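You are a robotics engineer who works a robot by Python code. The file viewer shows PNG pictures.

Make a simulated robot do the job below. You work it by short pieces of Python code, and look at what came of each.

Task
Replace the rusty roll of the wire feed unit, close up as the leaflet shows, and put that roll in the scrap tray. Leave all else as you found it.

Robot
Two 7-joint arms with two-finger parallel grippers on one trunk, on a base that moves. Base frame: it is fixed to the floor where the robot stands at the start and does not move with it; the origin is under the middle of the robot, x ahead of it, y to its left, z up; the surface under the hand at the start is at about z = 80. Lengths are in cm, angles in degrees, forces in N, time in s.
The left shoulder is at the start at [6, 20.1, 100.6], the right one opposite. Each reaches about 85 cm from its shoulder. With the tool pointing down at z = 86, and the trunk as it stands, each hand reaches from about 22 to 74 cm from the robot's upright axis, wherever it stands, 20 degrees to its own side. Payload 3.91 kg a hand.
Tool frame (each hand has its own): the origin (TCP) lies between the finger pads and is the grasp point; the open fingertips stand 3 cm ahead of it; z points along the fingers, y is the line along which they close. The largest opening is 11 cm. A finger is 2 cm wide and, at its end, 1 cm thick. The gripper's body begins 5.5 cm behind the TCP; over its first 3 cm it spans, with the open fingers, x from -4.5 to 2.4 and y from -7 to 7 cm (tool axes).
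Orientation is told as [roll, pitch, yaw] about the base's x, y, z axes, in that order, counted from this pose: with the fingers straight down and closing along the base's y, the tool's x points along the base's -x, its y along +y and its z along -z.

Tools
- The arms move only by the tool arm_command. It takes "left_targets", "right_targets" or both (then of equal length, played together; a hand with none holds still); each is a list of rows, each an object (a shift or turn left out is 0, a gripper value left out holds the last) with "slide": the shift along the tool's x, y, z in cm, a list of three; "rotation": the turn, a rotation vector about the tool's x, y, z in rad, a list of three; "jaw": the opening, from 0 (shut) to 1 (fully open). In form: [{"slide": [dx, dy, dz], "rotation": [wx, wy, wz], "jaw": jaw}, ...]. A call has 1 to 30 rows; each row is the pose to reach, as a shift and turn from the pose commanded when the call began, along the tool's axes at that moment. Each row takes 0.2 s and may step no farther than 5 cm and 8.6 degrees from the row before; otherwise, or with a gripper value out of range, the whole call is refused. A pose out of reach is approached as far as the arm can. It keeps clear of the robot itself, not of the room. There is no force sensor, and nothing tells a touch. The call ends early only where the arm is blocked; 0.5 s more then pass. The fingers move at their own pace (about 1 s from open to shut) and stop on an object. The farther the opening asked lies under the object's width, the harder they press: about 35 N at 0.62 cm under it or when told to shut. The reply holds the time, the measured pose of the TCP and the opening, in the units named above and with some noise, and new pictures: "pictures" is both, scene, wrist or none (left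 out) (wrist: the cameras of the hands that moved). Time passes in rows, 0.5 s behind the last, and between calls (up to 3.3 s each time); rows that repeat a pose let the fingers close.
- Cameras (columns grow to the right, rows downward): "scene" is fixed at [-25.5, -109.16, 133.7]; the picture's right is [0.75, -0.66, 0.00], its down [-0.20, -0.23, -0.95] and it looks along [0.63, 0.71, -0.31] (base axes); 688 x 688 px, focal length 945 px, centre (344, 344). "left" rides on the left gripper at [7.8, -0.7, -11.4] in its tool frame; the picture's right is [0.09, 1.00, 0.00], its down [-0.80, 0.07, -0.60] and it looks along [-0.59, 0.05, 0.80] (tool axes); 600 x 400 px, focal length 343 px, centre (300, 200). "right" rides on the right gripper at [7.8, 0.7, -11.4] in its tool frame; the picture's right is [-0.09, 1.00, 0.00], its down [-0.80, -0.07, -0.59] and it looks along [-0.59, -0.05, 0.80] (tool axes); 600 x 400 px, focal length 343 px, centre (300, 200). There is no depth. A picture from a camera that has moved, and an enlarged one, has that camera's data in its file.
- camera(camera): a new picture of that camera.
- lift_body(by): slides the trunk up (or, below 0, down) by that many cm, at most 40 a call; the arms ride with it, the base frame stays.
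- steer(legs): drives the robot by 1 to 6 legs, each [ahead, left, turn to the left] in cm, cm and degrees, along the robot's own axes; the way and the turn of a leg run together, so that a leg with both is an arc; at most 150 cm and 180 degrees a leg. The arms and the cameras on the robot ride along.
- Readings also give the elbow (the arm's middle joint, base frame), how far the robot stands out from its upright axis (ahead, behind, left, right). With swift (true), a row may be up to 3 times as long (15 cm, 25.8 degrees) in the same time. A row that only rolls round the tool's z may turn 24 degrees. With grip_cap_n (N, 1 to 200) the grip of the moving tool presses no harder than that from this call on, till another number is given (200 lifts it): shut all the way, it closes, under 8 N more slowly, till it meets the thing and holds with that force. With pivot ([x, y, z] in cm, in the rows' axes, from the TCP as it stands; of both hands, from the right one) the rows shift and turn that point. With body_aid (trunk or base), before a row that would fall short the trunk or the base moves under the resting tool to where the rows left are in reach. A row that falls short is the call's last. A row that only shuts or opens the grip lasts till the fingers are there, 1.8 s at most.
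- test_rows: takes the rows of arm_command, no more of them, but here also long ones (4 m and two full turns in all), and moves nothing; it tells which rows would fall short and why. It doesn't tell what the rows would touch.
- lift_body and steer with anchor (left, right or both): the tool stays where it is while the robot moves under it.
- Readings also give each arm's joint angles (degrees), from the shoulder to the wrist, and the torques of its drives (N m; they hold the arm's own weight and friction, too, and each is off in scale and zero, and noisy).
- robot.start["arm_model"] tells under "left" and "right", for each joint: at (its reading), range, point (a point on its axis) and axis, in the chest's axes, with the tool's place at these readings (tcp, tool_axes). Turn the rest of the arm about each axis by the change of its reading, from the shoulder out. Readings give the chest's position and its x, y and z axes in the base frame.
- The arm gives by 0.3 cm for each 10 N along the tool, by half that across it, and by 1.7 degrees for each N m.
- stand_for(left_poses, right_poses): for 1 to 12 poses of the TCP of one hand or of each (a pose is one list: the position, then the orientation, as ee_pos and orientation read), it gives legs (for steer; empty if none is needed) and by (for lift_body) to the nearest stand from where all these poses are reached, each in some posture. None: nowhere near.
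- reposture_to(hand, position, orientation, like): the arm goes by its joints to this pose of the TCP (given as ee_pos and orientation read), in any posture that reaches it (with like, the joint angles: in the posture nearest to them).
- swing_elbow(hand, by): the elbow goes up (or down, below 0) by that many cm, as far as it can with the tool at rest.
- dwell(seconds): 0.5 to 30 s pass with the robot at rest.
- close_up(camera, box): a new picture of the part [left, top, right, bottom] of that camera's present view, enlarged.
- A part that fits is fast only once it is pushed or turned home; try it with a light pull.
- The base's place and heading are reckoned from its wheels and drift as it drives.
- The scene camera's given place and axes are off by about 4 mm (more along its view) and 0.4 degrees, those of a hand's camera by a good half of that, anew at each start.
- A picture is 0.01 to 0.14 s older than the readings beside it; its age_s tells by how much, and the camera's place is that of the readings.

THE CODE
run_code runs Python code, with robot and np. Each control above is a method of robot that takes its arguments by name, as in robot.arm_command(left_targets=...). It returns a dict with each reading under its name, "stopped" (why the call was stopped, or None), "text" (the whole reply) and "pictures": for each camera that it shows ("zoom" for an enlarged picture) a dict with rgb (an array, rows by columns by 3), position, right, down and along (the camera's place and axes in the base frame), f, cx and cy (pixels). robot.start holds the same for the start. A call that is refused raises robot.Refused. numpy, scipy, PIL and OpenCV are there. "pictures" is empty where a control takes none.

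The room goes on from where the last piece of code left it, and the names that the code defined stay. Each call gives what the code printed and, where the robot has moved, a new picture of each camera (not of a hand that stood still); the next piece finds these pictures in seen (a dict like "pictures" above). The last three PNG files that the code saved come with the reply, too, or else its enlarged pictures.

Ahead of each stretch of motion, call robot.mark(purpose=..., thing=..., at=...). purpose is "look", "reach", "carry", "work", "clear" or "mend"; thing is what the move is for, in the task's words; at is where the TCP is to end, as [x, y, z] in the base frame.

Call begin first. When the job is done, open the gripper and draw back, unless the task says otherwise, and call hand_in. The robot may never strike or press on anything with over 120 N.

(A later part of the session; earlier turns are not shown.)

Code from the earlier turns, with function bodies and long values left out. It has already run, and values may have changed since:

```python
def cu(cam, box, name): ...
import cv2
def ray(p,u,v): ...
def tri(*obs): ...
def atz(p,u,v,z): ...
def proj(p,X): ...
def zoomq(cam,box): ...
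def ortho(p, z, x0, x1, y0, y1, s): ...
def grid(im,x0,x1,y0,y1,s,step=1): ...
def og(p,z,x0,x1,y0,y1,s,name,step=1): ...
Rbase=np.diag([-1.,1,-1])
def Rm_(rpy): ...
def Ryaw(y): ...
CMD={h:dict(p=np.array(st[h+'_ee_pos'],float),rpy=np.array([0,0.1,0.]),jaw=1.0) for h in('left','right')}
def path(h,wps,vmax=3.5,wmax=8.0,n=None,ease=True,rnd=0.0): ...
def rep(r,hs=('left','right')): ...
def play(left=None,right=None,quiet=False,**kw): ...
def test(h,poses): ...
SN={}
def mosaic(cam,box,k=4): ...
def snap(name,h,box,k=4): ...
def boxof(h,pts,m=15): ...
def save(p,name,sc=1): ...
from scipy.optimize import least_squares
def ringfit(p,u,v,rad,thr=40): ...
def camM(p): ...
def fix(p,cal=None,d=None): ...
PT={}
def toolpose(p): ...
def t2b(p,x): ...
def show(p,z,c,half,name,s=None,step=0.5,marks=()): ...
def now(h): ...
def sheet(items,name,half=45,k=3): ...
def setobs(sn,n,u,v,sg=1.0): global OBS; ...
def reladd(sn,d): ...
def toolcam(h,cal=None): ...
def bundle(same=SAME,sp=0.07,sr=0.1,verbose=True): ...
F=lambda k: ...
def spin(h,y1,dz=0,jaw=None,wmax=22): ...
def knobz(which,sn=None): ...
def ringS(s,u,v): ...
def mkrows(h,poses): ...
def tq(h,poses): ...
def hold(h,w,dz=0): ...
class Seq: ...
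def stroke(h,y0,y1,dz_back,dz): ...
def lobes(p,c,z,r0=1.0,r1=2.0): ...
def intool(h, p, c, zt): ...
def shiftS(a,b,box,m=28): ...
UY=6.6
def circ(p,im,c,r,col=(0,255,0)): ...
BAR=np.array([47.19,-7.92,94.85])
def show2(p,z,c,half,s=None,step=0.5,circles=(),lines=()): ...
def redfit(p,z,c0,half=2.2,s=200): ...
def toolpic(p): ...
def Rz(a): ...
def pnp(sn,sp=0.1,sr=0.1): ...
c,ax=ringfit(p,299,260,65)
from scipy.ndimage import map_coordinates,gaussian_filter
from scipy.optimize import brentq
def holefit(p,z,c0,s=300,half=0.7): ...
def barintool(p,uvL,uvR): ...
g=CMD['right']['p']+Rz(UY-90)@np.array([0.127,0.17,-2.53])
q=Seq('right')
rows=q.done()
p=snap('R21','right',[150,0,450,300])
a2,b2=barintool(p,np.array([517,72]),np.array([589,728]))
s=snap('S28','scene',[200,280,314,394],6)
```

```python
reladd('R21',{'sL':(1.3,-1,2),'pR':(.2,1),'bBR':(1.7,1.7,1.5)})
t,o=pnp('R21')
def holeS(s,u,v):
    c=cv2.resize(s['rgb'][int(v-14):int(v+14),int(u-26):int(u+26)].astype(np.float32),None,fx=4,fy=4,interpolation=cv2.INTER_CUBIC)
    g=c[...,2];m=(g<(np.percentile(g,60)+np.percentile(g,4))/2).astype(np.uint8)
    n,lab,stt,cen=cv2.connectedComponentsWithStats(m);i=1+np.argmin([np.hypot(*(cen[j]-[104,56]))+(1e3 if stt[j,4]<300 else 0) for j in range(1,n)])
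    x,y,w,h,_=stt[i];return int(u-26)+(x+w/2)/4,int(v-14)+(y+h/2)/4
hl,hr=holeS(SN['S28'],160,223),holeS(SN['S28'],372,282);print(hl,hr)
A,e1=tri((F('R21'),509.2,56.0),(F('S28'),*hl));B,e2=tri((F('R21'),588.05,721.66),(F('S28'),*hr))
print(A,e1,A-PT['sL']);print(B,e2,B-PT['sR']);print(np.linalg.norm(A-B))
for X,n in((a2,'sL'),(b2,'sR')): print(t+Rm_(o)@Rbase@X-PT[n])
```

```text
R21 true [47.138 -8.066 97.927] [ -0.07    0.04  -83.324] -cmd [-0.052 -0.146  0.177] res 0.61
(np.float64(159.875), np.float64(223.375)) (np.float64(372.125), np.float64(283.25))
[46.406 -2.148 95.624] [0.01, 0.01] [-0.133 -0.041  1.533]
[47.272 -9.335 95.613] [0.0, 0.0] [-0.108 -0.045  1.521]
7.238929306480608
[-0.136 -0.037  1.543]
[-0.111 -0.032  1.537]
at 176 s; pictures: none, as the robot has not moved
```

```python
g=CMD['right']['p']+np.array([0.12,0.04,-0.55]);YB=UY-90-0.15
r=play(right=[(CMD['right']['p']+[0.12,0.04,-0.25],(0,0,YB),0),(g,(0,0,YB),0)])
p=snap('R22','right',[150,0,450,300]);s=snap('S29','scene',[200,280,314,394],6);save(s,'b.png')
sheet([('R22',n) for n in['sL','pR','pL','bBR']],'a.png',half=50)
```

```text
right pos [47.18, -7.92, 97.41] ori [-0.1, 0.1, -83.2] w 1.91 | cmd [47.31 -7.88 97.2 ] [  0.     0.   -83.55]
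   q [-21.5, 32.2, 2.1, 89.6, -21.0, 67.9, 116.3] tq [-5.07, -11.94, 2.46, -5.5, -0.18, -0.02, 0.1]
t 176.4 stopped None chest [0.23, -0.06, 100.64]
at 176 s; pictures: scene, right, b.png, a.png
```

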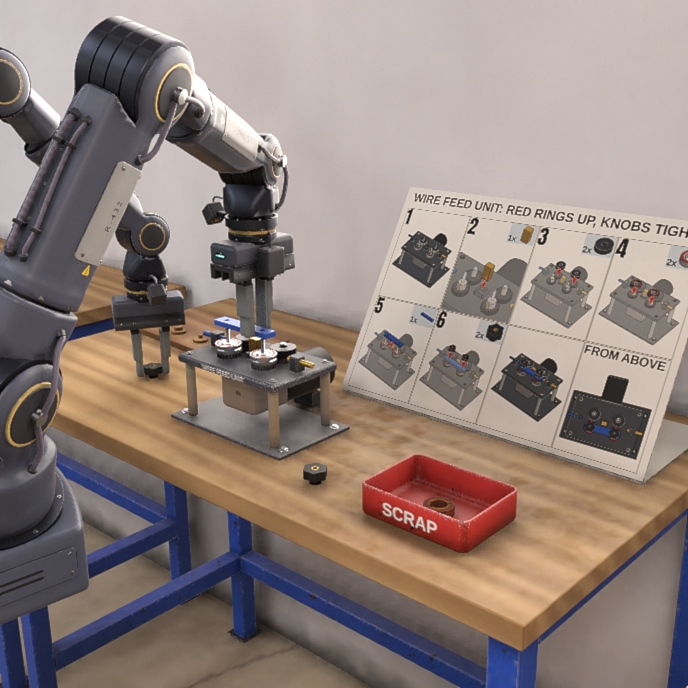

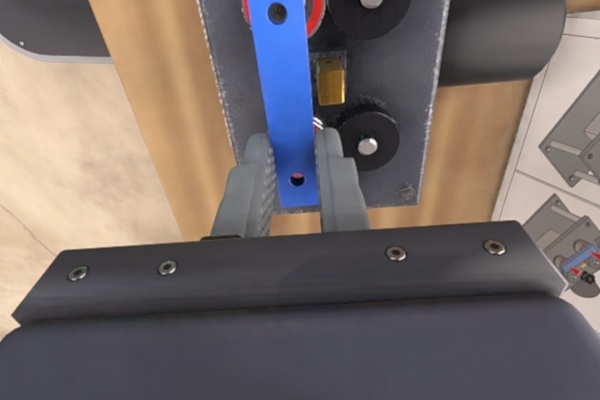

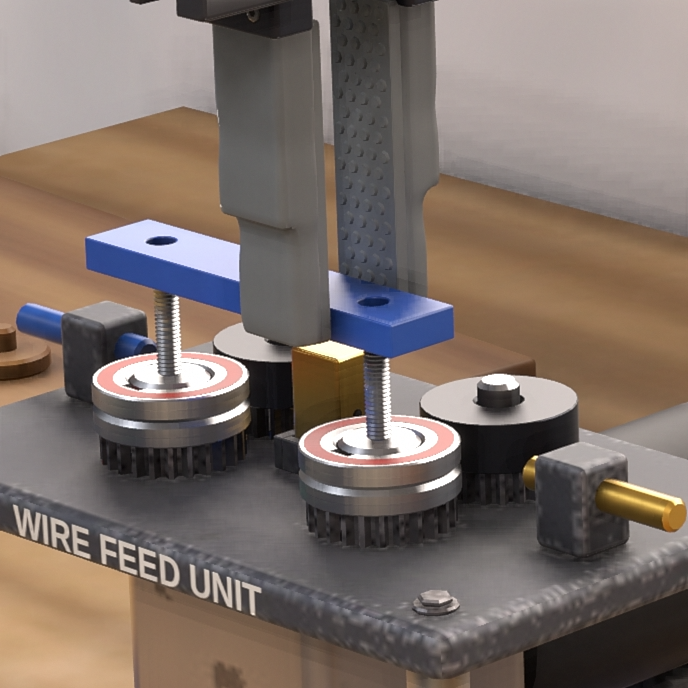

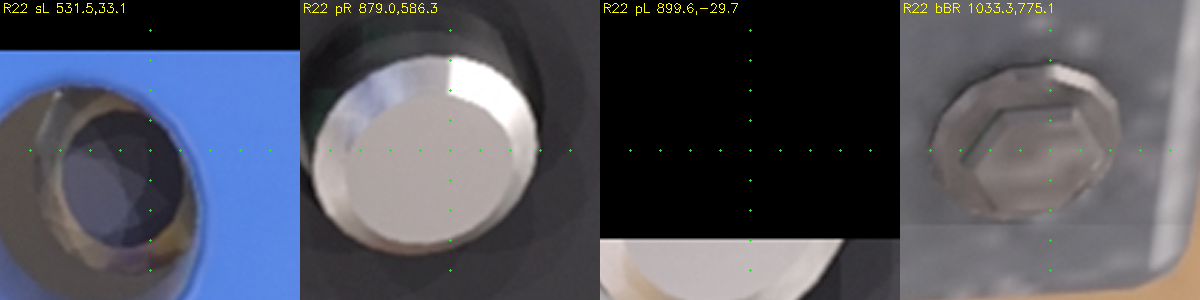

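```python
reladd('R22',{'sL':(-9.3,9.7,1),'pR':(-7,6.3),'bBR':(-5,5,1.5)})
t,o=pnp('R22')
hl,hr=holeS(SN['S29'],161,241),holeS(SN['S29'],373,301);print(hl,hr)
A,e1=tri((F('R22'),509.2,56.0),(F('S29'),*hl));B,e2=tri((F('R22'),588.05,721.66),(F('S29'),*hr))
print(A,e1,A-PT['sL']);print(B,e2,B-PT['sR'])
```

```text
R22 true [47.198 -8.013 97.323] [ -0.115   0.099 -83.362] -cmd [-0.112 -0.133  0.123] res 0.31
(np.float64(161.5), np.float64(241.0)) (np.float64(373.625), np.float64(302.25))
[46.478 -2.074 95.16 ] [0.01, 0.01] [-0.061  0.033  1.069]
[47.349 -9.227 95.111] [0.03, 0.03] [-0.032  0.062  1.019]
at 176 s; pictures: none, as the robot has not moved
```

```python
robot.mark(purpose='work',thing='slide the blue bar down the studs',at=[47.23,-8.05,94.95])
g=CMD['right']['p']+np.array([0.04,-0.04,0])
r=play(right=[(g+[0,0,z],(0,0,YB),0) for z in(-0.1,-0.25,-0.45,-0.7,-1.0)])
s=snap('S30','scene',[200,280,314,394],6);save(s,'b.png')
d1=shiftS(s,SN['S29'],(88,270,135,320),60);d2=shiftS(s,SN['S29'],(400,335,458,395),60);print(d1,d2)
```

```text
right pos [47.36, -7.87, 96.41] ori [-0.2, 0.0, -83.5] w 1.91 | cmd [47.35 -7.92 96.2 ] [  0.     0.   -83.55]
   q [-21.2, 33.0, 1.8, 90.1, -21.1, 66.6, 116.4] tq [-5.1, -12.14, 2.15, -6.62, -0.26, -0.32, 0.1]
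t 177.7 stopped None chest [0.22, -0.06, 100.64]
(-5, -40, 0.97) (-4, -41, 0.78)
at 178 s; pictures: scene, right, b.png
```

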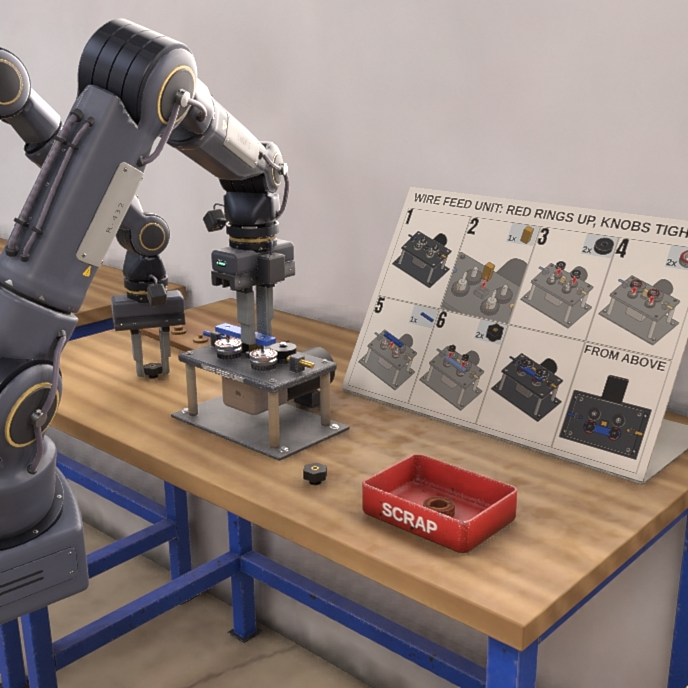

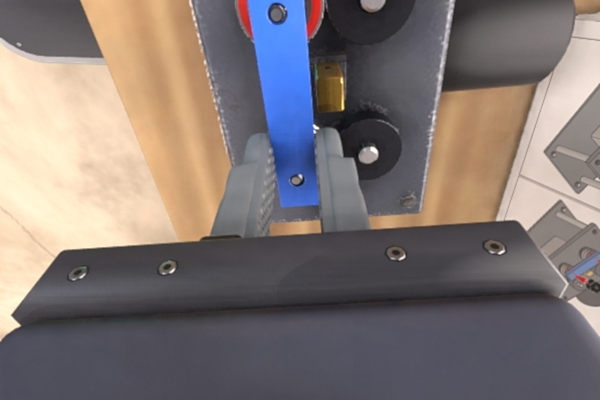

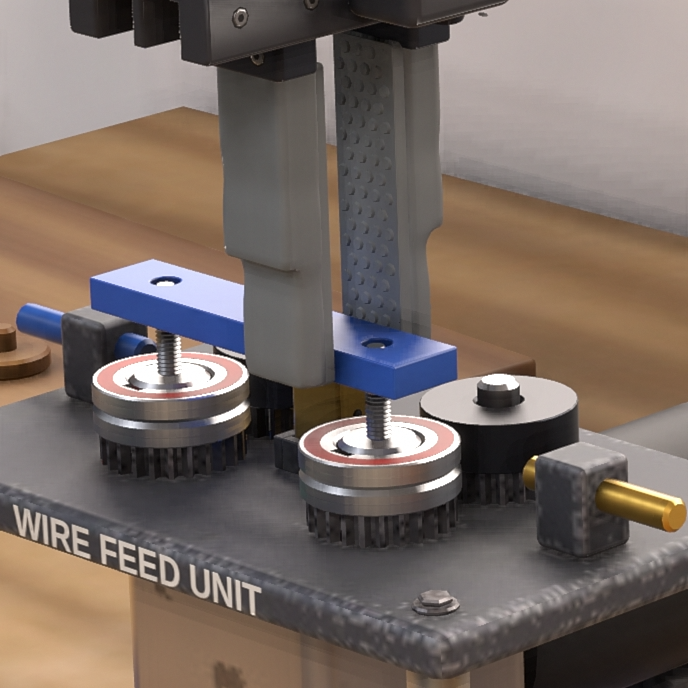

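```python
g=CMD['right']['p']+np.array([-0.03,0,0])
r=play(right=[(g+[0,0,z],(0,0,YB),0) for z in(-0.35,-0.8,-1.2,-1.48,-1.62)])
s=snap('S31','scene',[200,280,314,394],6);save(s,'b.png')
print(shiftS(s,SN['S14'],(88,330,135,375),12),shiftS(s,SN['S14'],(400,400,458,455),12))
```

```text
right pos [47.35, -7.84, 95.11] ori [0.0, -0.1, -83.5] w 1.91 | cmd [47.32 -7.92 94.58] [  0.     0.   -83.55]
   q [-20.2, 34.1, 2.8, 91.2, -22.5, 64.5, 117.6] tq [-4.43, -8.83, 2.58, -5.5, -0.1, -1.34, -0.07]
t 178.9 stopped None chest [0.06, -0.08, 100.52]
(0, 1, 0.99) (-8, 4, 0.66)
at 179 s; pictures: scene, right, b.png
```

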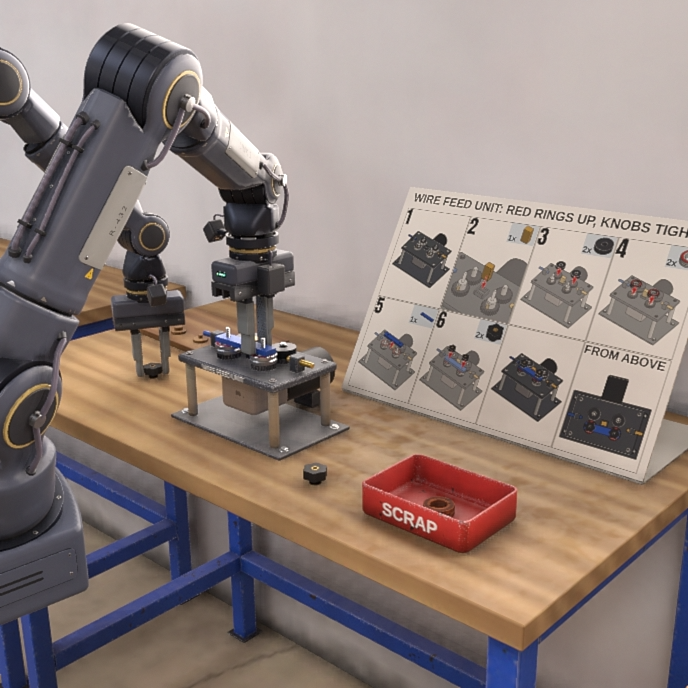

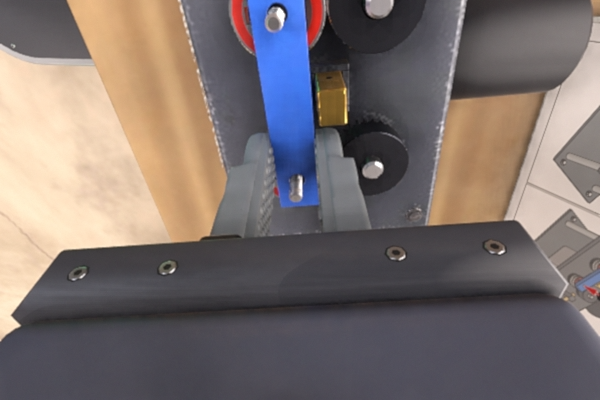

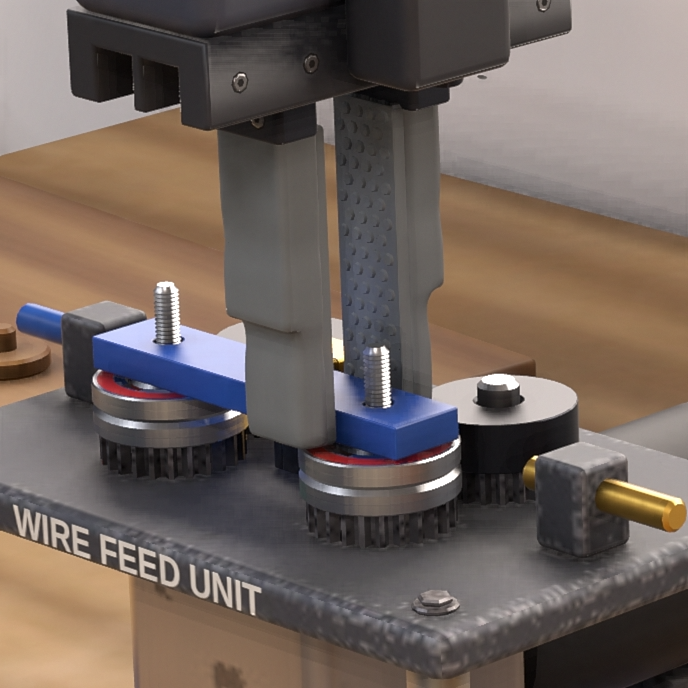

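```python
robot.mark(purpose='clear',thing='blue bar, seated',at=[47.25,-8,99])
g=CMD['right']['p']+[-0.04,0,0.25]
q=Seq('right');q.add([(g,(0,0,YB),0)]);q.add(hold('right',3.0));q.add([(g+[0,0,z],(0,0,YB),3.0/11) for z in(0.7,2.0,3.6)]);r=play(right=q.done(),quiet=True)
robot.mark(purpose='reach',thing='right knob on the table',at=[43,-25.5,83.5])
rows=path('right',[((46.5,-11,100),-50,None),((43.3,-24.5,98),70,4.6),((43,-25.5,92),97,None),((43,-25.5,86.2),97,4.6)],rnd=1.0);print(len(rows));tq('right',rows)
r=play(right=rows);now('right')
p=snap('R23','right',[225,70,375,170]);save(p,'a.png')
s=snap('S32','scene',[200,280,314,394],6);save(s,'b.png')
```

```text
27
every row is in reach
right pos [42.73, -25.41, 86.36] ori [-0.1, 0.0, 96.8] w 4.53 | cmd [ 43.  -25.5  86.2] [ 0.  0. 97.]
   q [23.7, 28.5, 24.4, 109.8, -41.9, 51.4, -69.9] tq [-4.57, -12.53, 3.42, -3.85, -0.11, 0.09, 0.04]
t 186.6 stopped None chest [0.19, -0.08, 100.55]
right now [ 42.681 -25.439  86.205] [ 0.053  0.029 96.879] err [-0.319  0.061  0.005]
at 187 s; pictures: scene, right, a.png, b.png
```

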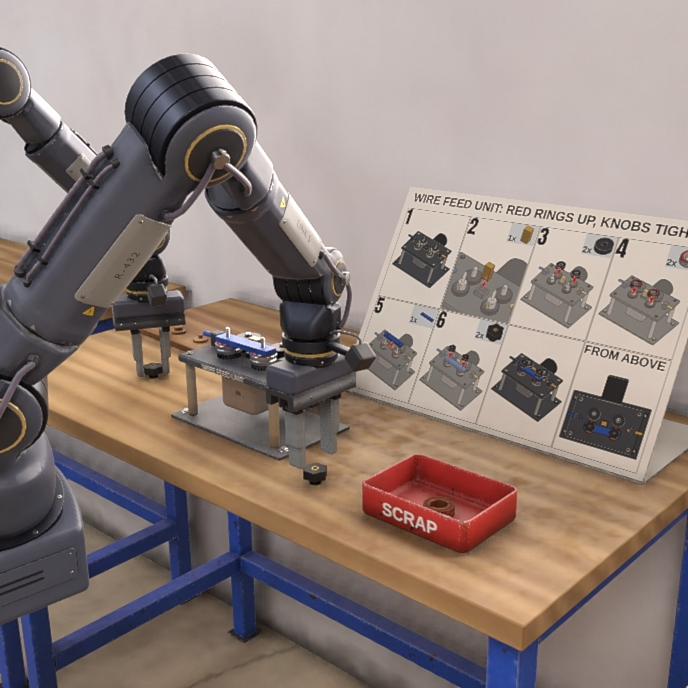

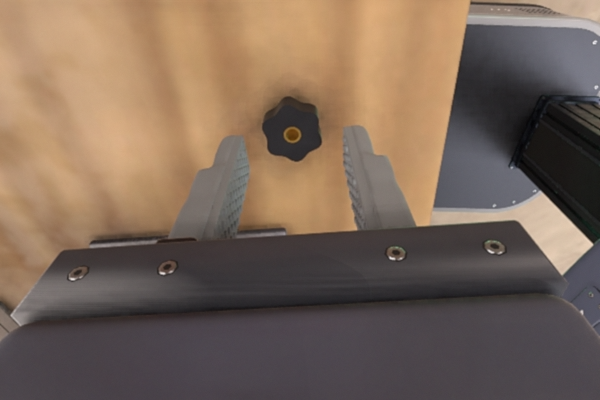

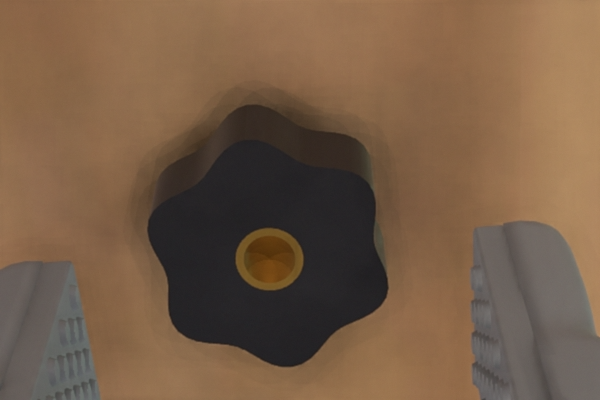

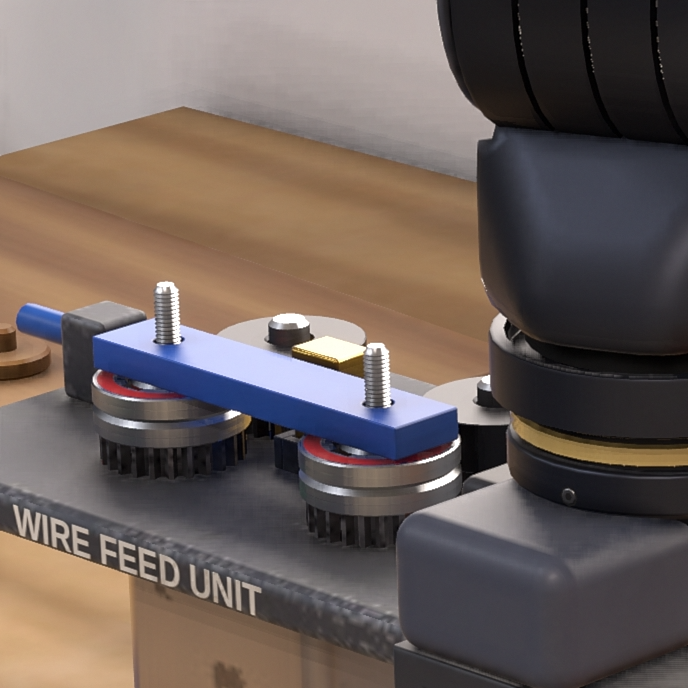

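```python
c,ax=ringfit(p,269,259,48);tp=toolpic(p);zt=81.7-86.3
k=atz(tp,*c,zt);print(k)
def starang(p,z,c0,s=100):
    im=ortho(p,z,c0[0]-2.2,c0[0]+2.2,c0[1]-2.2,c0[1]+2.2,s).astype(float);m=2.2*s
    g=gaussian_filter(im[...,0]-im[...,2],1.5);A=np.radians(np.arange(0,360,2));R=[]
    for a in A:
        rr=np.arange(1.15,1.85,0.005);v=map_coordinates(g,[m-rr*s*np.cos(a),m-rr*s*np.sin(a)],order=1);R.append(rr[np.gradient(v).argmax()])
    R=np.array(R);sel=np.cos(A)>-0.1
    f=least_squares(lambda x:(x[0]+x[1]*np.cos(6*(A-x[2]))-R)[sel],[1.47,.12,0],loss='soft_l1',f_scale=.01)
    return f.x[0],f.x[1],np.degrees(f.x[2])
print(starang(tp,zt,k))
save(show2(tp,zt,k,2.2,circles=(1.6,),lines=range(0,360,60)),'a.png',0.7)
```

```text
[-0.062 -0.139 -4.6  ]
(np.float64(1.496845395922967), np.float64(0.1255848622550483), np.float64(5.315180871507866))
at 187 s; pictures: a.png
```

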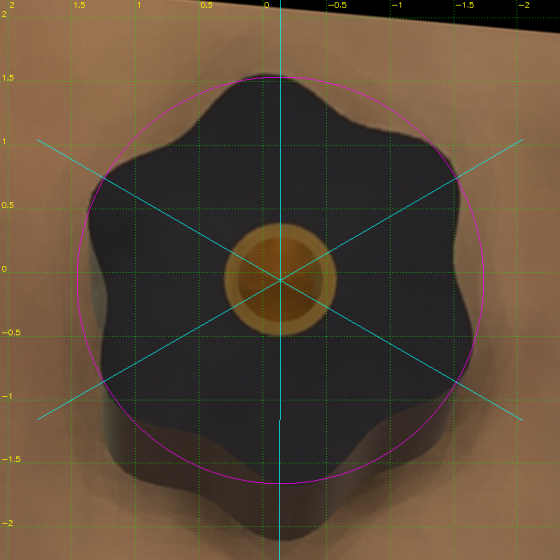

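```python
g=CMD['right']['p']+Rz(97)@np.array([-0.1,-0.12,-2.85])
r=play(right=path('right',[(g,102,4.2)],vmax=1.0))
p=snap('R24','right',[225,100,375,200]);c,ax=ringfit(p,277,258,60);k=atz(toolpic(p),*c,-1.75);print(c,ax,k)
g=g+Rz(102)@np.array([k[0],k[1],0])*0.9
r=play(right=[(g,(0,0,102),3.9/11),(g,(0,0,102),0)])
p=snap('R25','right',[225,100,375,200]);c,ax=ringfit(p,277,258,60);k=atz(toolpic(p),*c,-1.75);print(c,ax,k);save(p,'c.png')
robot.mark(purpose='carry',thing='left knob onto the left stud',at=[46.55,-2.1,97.2])
c=CMD['left']['p']
q=Seq('left');q.add(path('left',[(c+[0,0,1.5],None,None)],vmax=0.9,ease=False))
q.add(path('left',[((47.3,21,92),72,None),((47,15,99.3),95,None),((46.6,-0.5,100),132,None),((46.55,-2.1,98.35),136,None)],vmax=3.2,rnd=1.0))
rows=q.done();tq('left',rows);r=play(left=rows);now('left')
p=snap('L16','left',[0,0,600,300])
sheet([('L16',n) for n in['sR','pL','bBL','bFL','bFR']],'a.png',half=50)
s=snap('S33','scene',[200,280,314,394],6);save(s,'b.png')
```

```text
right pos [43.21, -25.75, 83.53] ori [0.0, 0.1, 101.8] w 4.22 | cmd [ 43.131 -25.585  83.35 ] [  0.   0. 102.]
   q [24.1, 32.5, 23.1, 109.6, -45.6, 48.4, -72.6] tq [-4.53, -12.96, 3.68, -3.42, -0.17, 0.05, 0.07]
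t 188.1 stopped None chest [0.2, -0.08, 100.55]
(299.74120330810547, 267.76839447021484) [65.919 76.092] [ 0.188  0.227 -1.75 ]
right pos [42.89, -25.57, 83.56] ori [0.1, 0.0, 101.8] w 2.97 | cmd [ 42.896 -25.462  83.35 ] [  0.   0. 102.]
   q [24.0, 32.3, 23.1, 109.9, -45.5, 48.4, -72.5] tq [-4.82, -13.08, 3.76, -3.59, -0.07, 0.06, 0.1]
t 189.0 stopped None chest [0.2, -0.08, 100.55]
(278.44447326660156, 260.2963523864746) [66.042 76.486] [ 0.067 -0.004 -1.75 ]
every row is in reach
left pos [46.49, -1.93, 98.43] ori [-0.2, -0.1, 136.0] w 2.99 | cmd [46.55 -2.1  98.35] [  0.   0. 136.]
   q [-53.7, 44.1, -32.4, 80.9, 4.2, 69.6, 161.6] tq [-4.74, -12.32, -0.06, -5.63, 0.13, -0.16, -0.17]
t 192.5 stopped None chest [0.19, -0.13, 100.61]
left now [46.476 -1.766 98.49 ] [ -0.128  -0.304 136.012] err [-0.074  0.334  0.14 ]
at 192 s; pictures: scene, right, left, c.png, a.png, b.png
```

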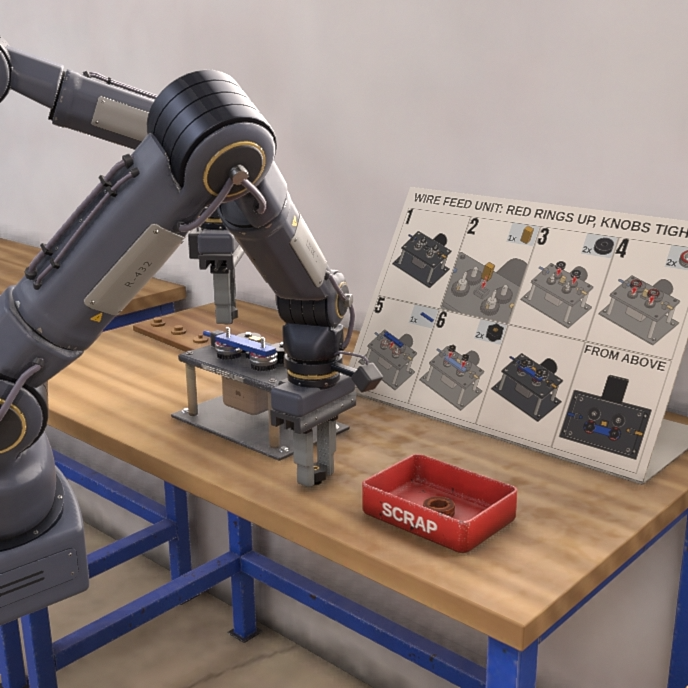

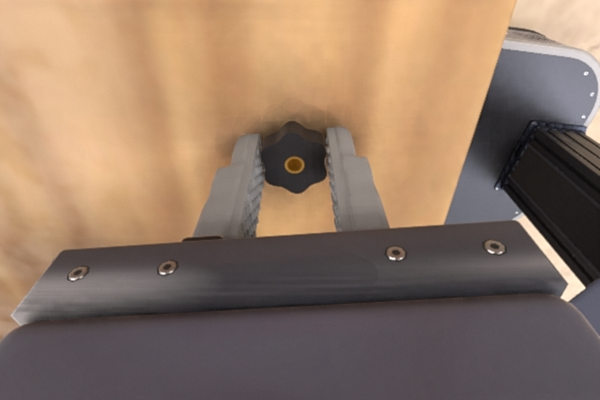

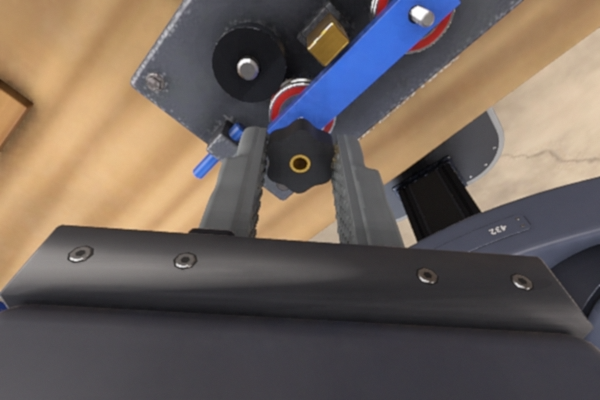

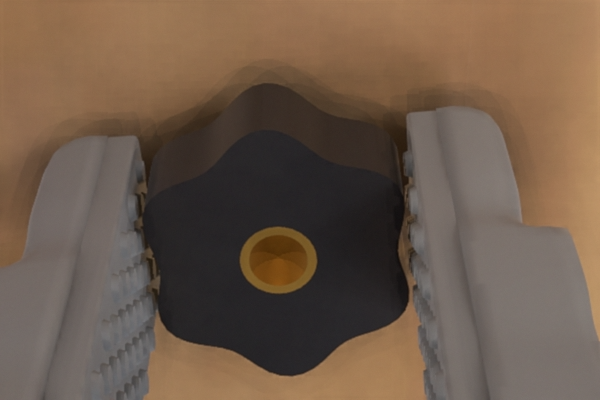

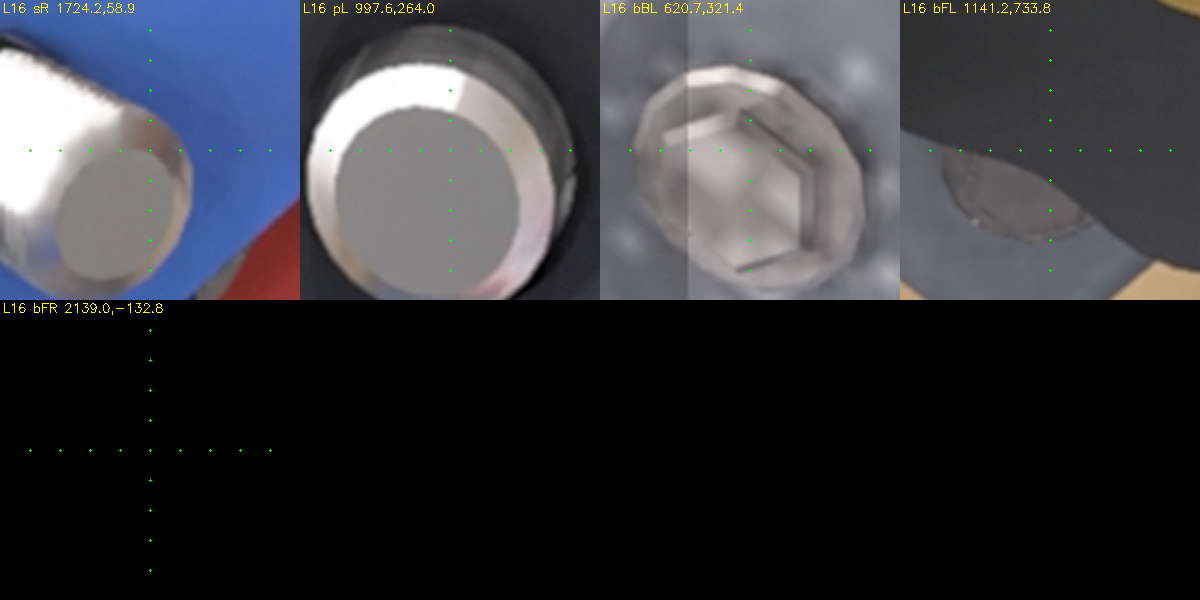

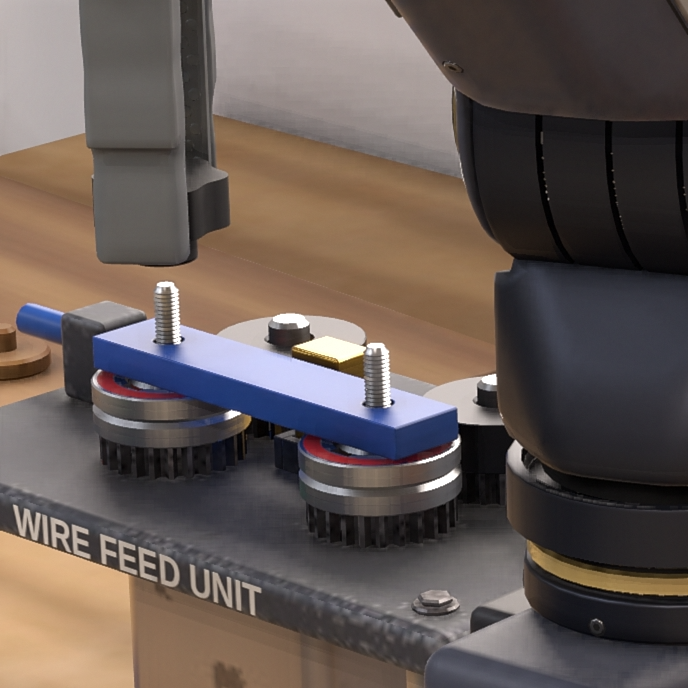

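```python
reladd('L16',{'sR':(-11.7,21.3),'pL':(-7.5,17.3),'bBL':(-6,14,1.5)})
t,o=pnp('L16')
c,ax=ringfit(SN['L16'],1200,655,60);k=intool('left',SN['L16'],c,1.77);print(c,k)
K=t+Rm_(o)@(k+[0,0,2.0]);print('knob bottom',K,K-PT['sL'])
```

```text
L16 true [46.554 -1.955 98.415] [ -0.145  -0.3   136.02 ] -cmd [0.004 0.145 0.065] res 0.4
(1200.3713874816895, 655.232234954834) [0.027 0.009 1.77 ]
knob bottom [46.56  -1.96  94.645] [0.021 0.146 0.553]
at 192 s; pictures: none, as the robot has not moved
```

```python
g=CMD['left']['p']+np.array([0.0,-0.09,-0.4])
r=play(left=[(CMD['left']['p']+[0,-0.09,-0.2],(0,0,136),0),(g,(0,0,136),0)])
p=snap('L17','left',[0,0,600,300])
sheet([('L17',n) for n in['sR','pL','bBL']],'a.png',half=50)
s=snap('S34','scene',[200,280,314,394],6);save(s,'b.png')
```

```text
left pos [46.38, -2.02, 98.02] ori [-0.1, -0.1, 136.0] w 2.99 | cmd [46.55 -2.19 97.95] [  0.   0. 136.]
   q [-53.7, 44.4, -32.2, 81.1, 4.3, 69.1, 161.7] tq [-4.75, -11.83, -0.16, -5.79, 0.12, -0.15, -0.18]
t 193.2 stopped None chest [0.2, -0.13, 100.61]
at 193 s; pictures: scene, left, a.png, b.png
```

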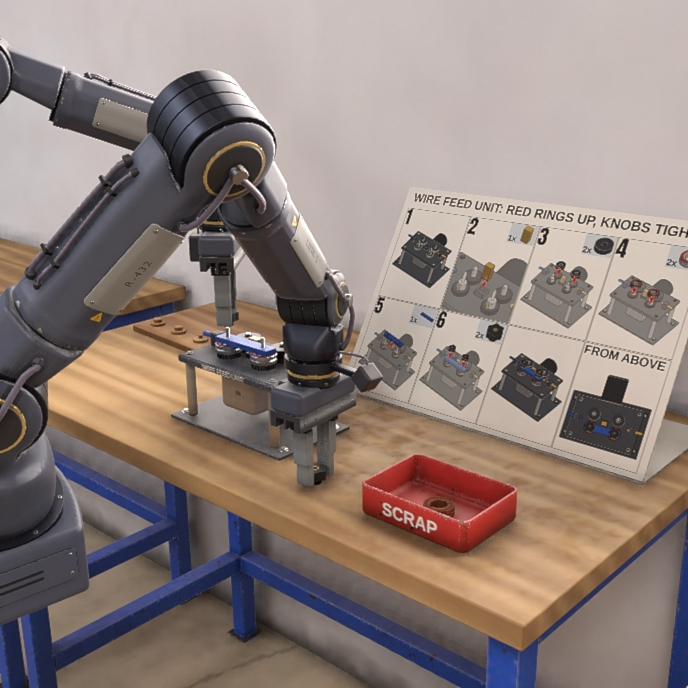

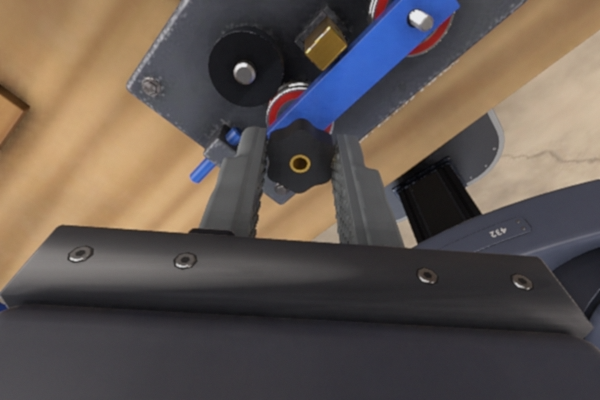

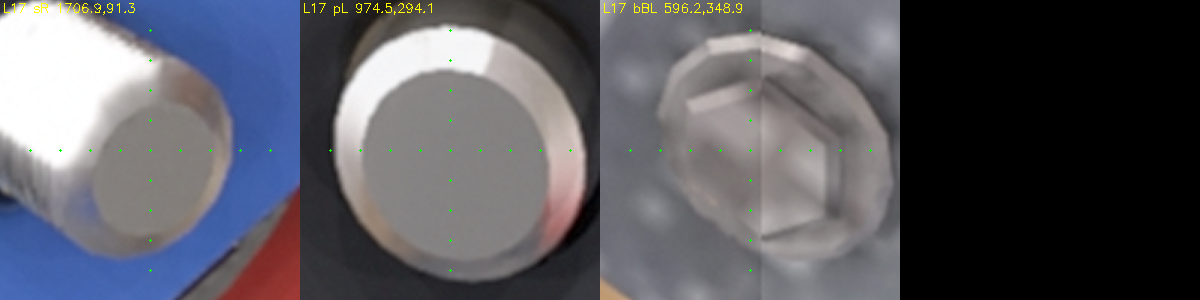

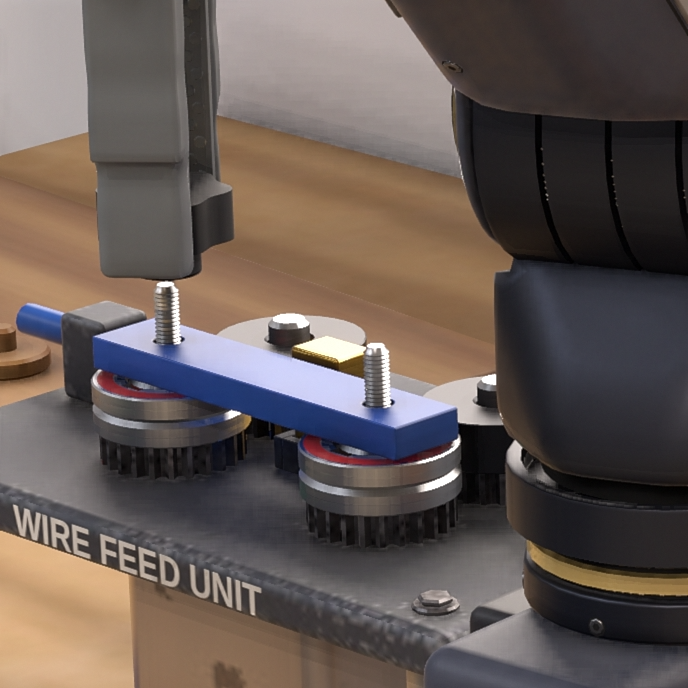

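```python
reladd('L17',{'sR':(1.7,6.3),'pL':(2,5),'bBL':(2,4,1.5)})
t,o=pnp('L17');K=t+Rm_(o)@(k+[0,0,2.0]);e=K-PT['sL'];print('knob bottom',K,e)
assert np.hypot(*e[:2])<0.2
robot.mark(purpose='work',thing='screw the left knob on',at=[46.55,-2.1,96.45])
g=CMD['left']['p']-np.r_[e[:2]*0.8,0]
r=play(left=[(g+[0,0,z],(0,0,136),0) for z in(-0.05,-0.25,-0.55,-0.9,-1.15,-1.3)]);now('left')
s=snap('S35','scene',[200,280,314,394],6);save(s,'b.png')
print('vs tight', shiftS(s,SN['S12'],(208,250,238,300),1), 'vs before',shiftS(s,SN['S34'],(208,235,238,290),70))
```

```text
L17 true [46.55  -2.102 98.031] [ -0.04   -0.165 135.996] -cmd [0.    0.088 0.081] res 0.1
knob bottom [46.558 -2.118 94.261] [ 0.019 -0.012  0.169]
left pos [46.56, -2.06, 96.97] ori [0.0, -0.4, 136.0] w 2.99 | cmd [46.535 -2.181 96.65 ] [  0.   0. 136.]
   q [-53.2, 45.3, -32.0, 82.1, 4.7, 67.3, 161.4] tq [-5.25, -10.16, -0.24, -5.97, 0.21, -1.2, -0.08]
t 194.6 stopped None chest [0.18, -0.04, 100.64]
left now [46.516 -1.782 96.769] [ -0.023  -0.285 135.995] err [-0.019  0.398  0.119]
vs tight (1, 8, 0.74) vs before (1, -55, 0.98)
at 195 s; pictures: scene, left, b.png
```

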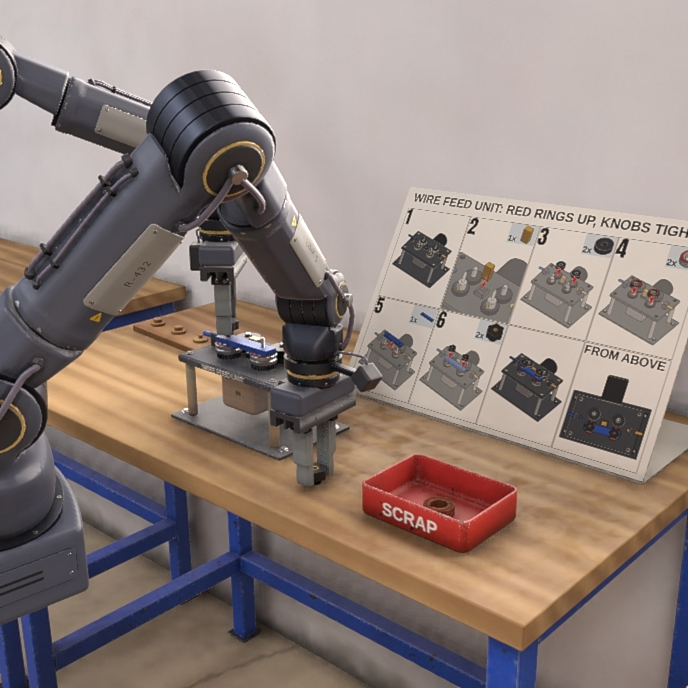

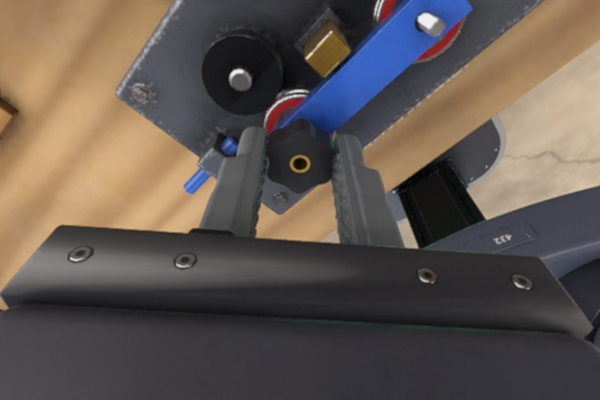

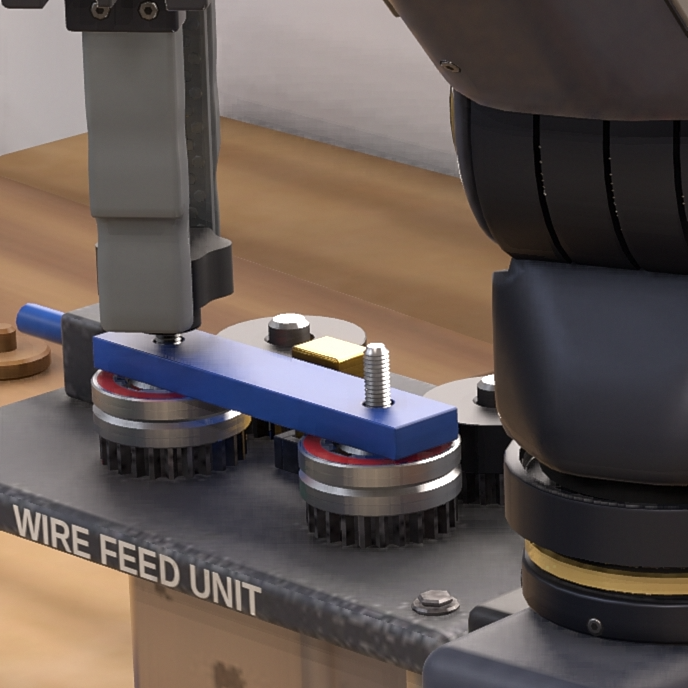

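```python
def heightL(name):
    s=snap(name,'scene',[200,280,314,394],6)
    A=SN['S12']['rgb'][244:318,204:240].astype(np.float32);B=s['rgb'][244-40:318+14,204-6:240+6].astype(np.float32)
    res=cv2.matchTemplate(B,A,cv2.TM_CCOEFF_NORMED);_,mx,_,(x,y)=cv2.minMaxLoc(res)
    y2=y+0.5*(res[y-1,x]-res[y+1,x])/(res[y-1,x]-2*res[y,x]+res[y+1,x])
    h=(40-y2)/40.5+0.078;print('left knob above tight: %.3f'%h,'dx',x-6,round(mx,2));return h
heightL('S35')
q=Seq('left');q.add([(CMD['left']['p']+[0.03,0.02,-0.08],(0,0,132),0)]);q.add(spin('left',-224,-0.1,wmax=18));rows=q.done();tq('left',rows)
r=play(left=rows);heightL('S36');save(SN['S36'],'b.png')
```

```text
left knob above tight: 0.418 dx 0 0.95
every row is in reach
left pos [46.47, -2.03, 96.77] ori [0.1, 0.0, 135.8] w 2.99 | cmd [46.565 -2.161 96.47 ] [   0.    0. -224.]
   q [-6.3, 49.4, 45.2, 82.5, -47.6, 80.8, -162.9] tq [-5.82, -13.05, 4.76, -4.71, -0.41, -0.48, -0.18]
t 199.4 stopped None chest [0.23, -0.02, 100.6]
left knob above tight: 0.320 dx 0 0.95
at 199 s; pictures: scene, b.png
```

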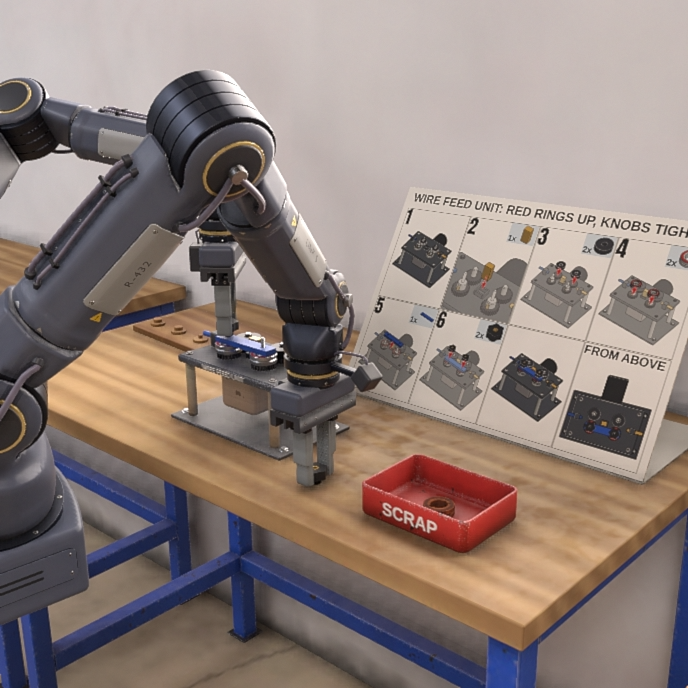

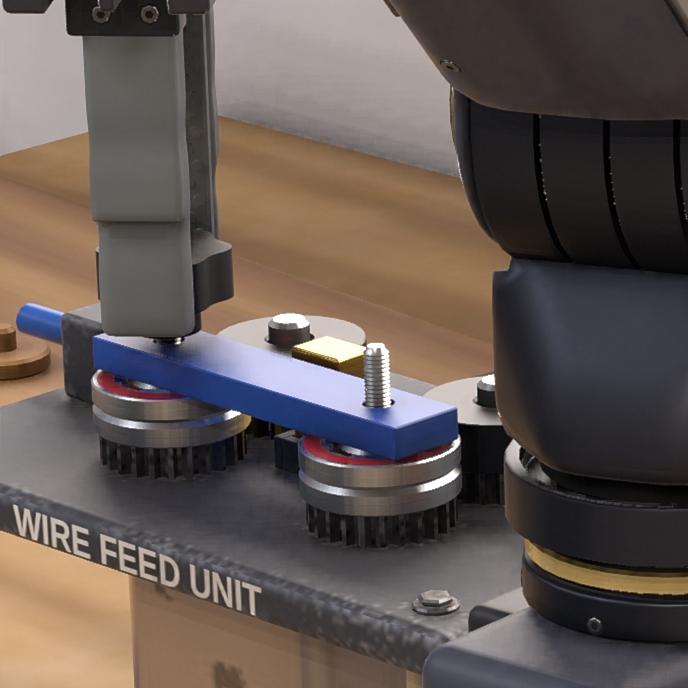

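```python
def stroke2(h,y0,y1,p0,dz,wmax=22):
    q=Seq(h);q.add(hold(h,4.3))
    rows=spin(h,y0,0);c=CMD[h]['p'];n=len(rows)
    q.add([(c+(np.array(p0)-c)*min(1,(i+1)/4),o,j) for i,(p,o,j) in enumerate(rows)]);q.add(hold(h,0));rows=q.done()
    play(**{h:rows},quiet=True)
    return play(**{h:spin(h,y1,dz,wmax=wmax)})
hL=0.32
for i in range(2):
    r=stroke2('left',136,-224,(46.59,-2.14,96.3+hL),-0.1);hL=heightL('S37')
    if r['stopped']:break
save(SN['S37'],'b.png')
```

```text
left pos [46.42, -2.2, 96.75] ori [0.1, 0.0, 135.6] w 2.99 | cmd [46.59 -2.14 96.52] [   0.    0. -224.]
   q [-5.8, 49.9, 46.3, 82.4, -48.4, 81.4, -162.5] tq [-4.33, -12.97, 3.99, -4.91, -0.69, -0.15, -0.14]
t 208.7 stopped None chest [0.23, -0.07, 100.6]
left knob above tight: 0.225 dx 1 0.96
left pos [46.43, -2.2, 96.61] ori [0.1, 0.0, 135.9] w 2.99 | cmd [46.59  -2.14  96.425] [   0.    0. -224.]
   q [-6.0, 49.6, 45.6, 82.6, -48.0, 80.7, -162.5] tq [-5.26, -13.29, 4.79, -3.43, -0.11, 0.53, -0.15]
t 218.0 stopped None chest [0.22, 0.03, 100.54]
left knob above tight: 0.123 dx 1 0.97
at 218 s; pictures: scene, b.png
```

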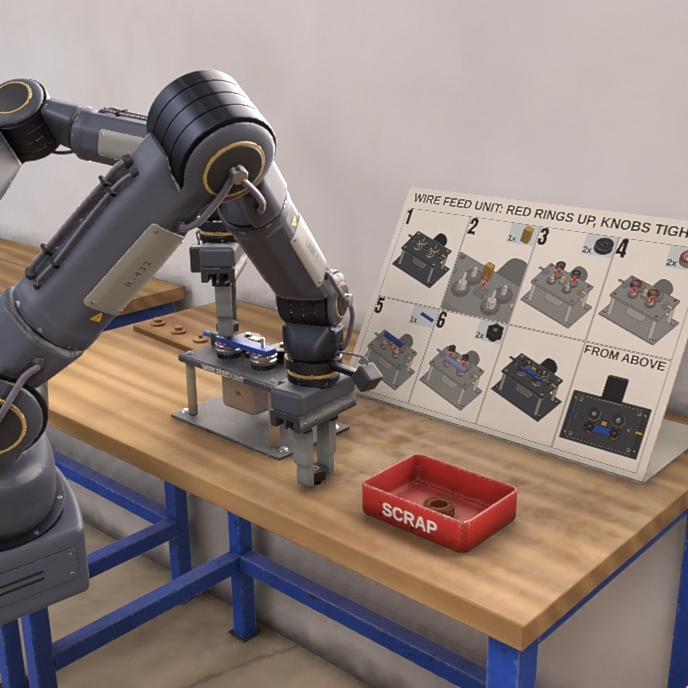

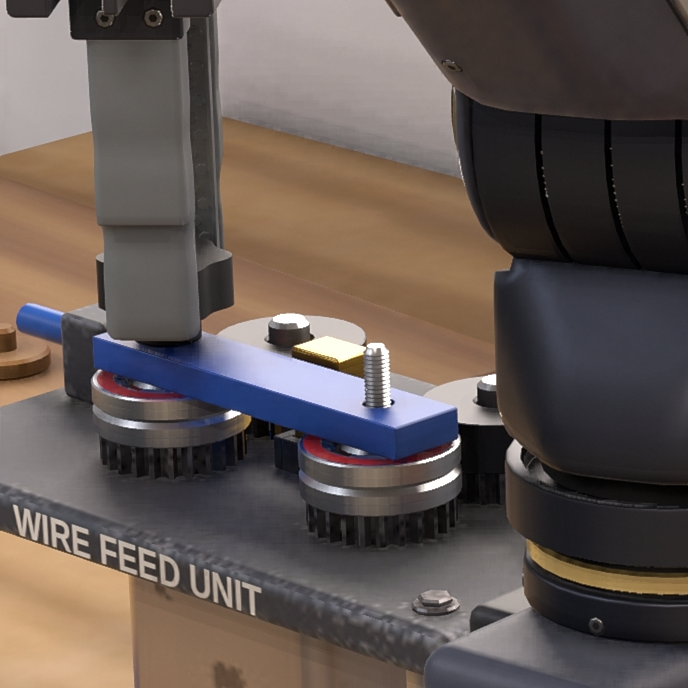

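```python
r=stroke2('left',136,-224,(46.6,-2.12,96.3+hL),-0.1,wmax=20);hL=heightL('S38')
save(SN['S38'],'b.png')
p=snap('L18','left',[225,100,375,200]);save(p,'a.png')
```

```text
left pos [46.47, -2.12, 96.4] ori [0.1, 0.0, 136.0] w 2.99 | cmd [46.6   -2.12  96.323] [   0.    0. -224.]
   q [-5.5, 50.1, 46.5, 82.7, -48.7, 81.2, -162.0] tq [-4.43, -14.63, 4.67, -5.52, -0.63, 0.19, -0.2]
t 227.7 stopped None chest [0.14, -0.06, 100.49]
left knob above tight: 0.021 dx 1 0.97
at 228 s; pictures: scene, b.png, a.png
```

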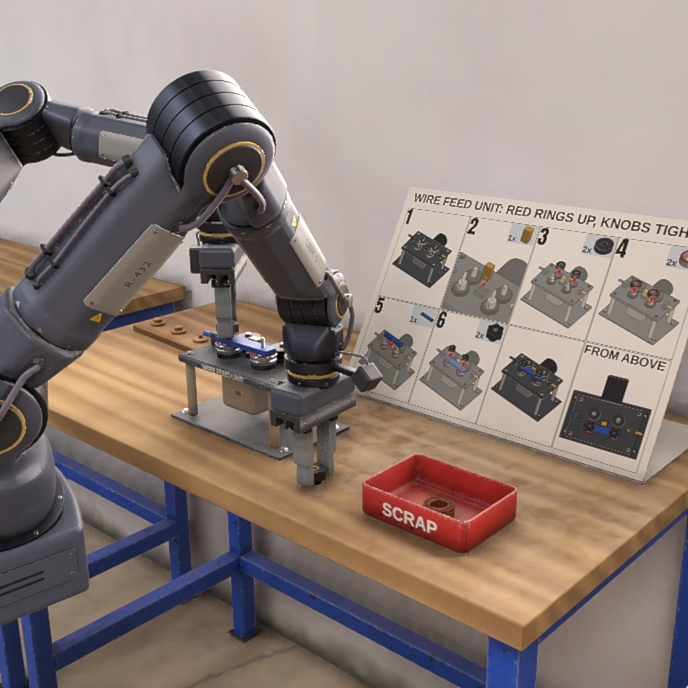

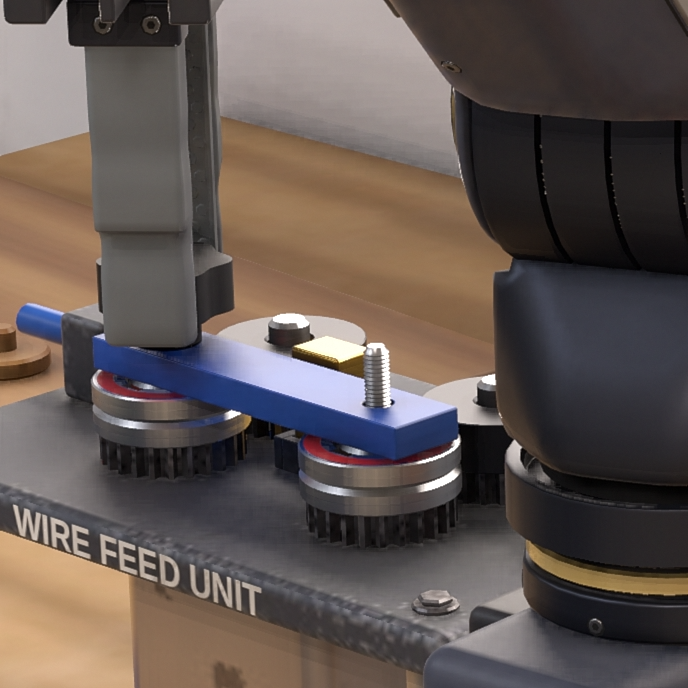

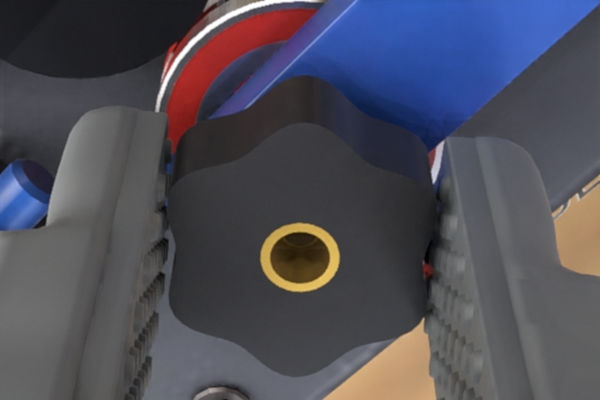

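```python
def tighten(h,y,lim,base,step=8,maxn=16):
    for i in range(maxn):
        y-=step;p=CMD[h]['p']+[0,0,-0.1*step/360]
        r=play(**{h:[(p,(0,0,y),0)]},quiet=True)
        tq7=r[h+'_joint torques'][6];lag=(r[h+'_orientation'][2]-y+180)%360-180
        print(y,'tq',tq7,'lag %.1f'%lag,'w',r[h+'_grip_width'],r['stopped'])
        if abs(tq7-base)>lim or r[h+'_grip_width']>3.06 or r['stopped']:break
    return y
r=stroke2('left',-44,-74,(46.6,-2.12,96.32),-0.008,wmax=12)
y=tighten('left',-74,0.3,-0.15)
p=snap('L19','left',[225,100,375,200]);save(p,'a.png')
```

```text
left pos [46.53, -2.17, 96.52] ori [-0.1, 0.1, -73.6] w 2.94 | cmd [46.6   -2.12  96.312] [  0.   0. -74.]
   q [-23.0, 42.4, 16.2, 82.4, -28.4, 71.3, -24.5] tq [-4.64, -12.32, 2.84, -5.25, -0.37, -0.02, -0.42]
t 233.0 stopped None chest [0.17, -0.11, 100.55]
-82 tq -0.56 lag 0.8 w 2.88 None
at 233 s; pictures: scene, left, a.png
```

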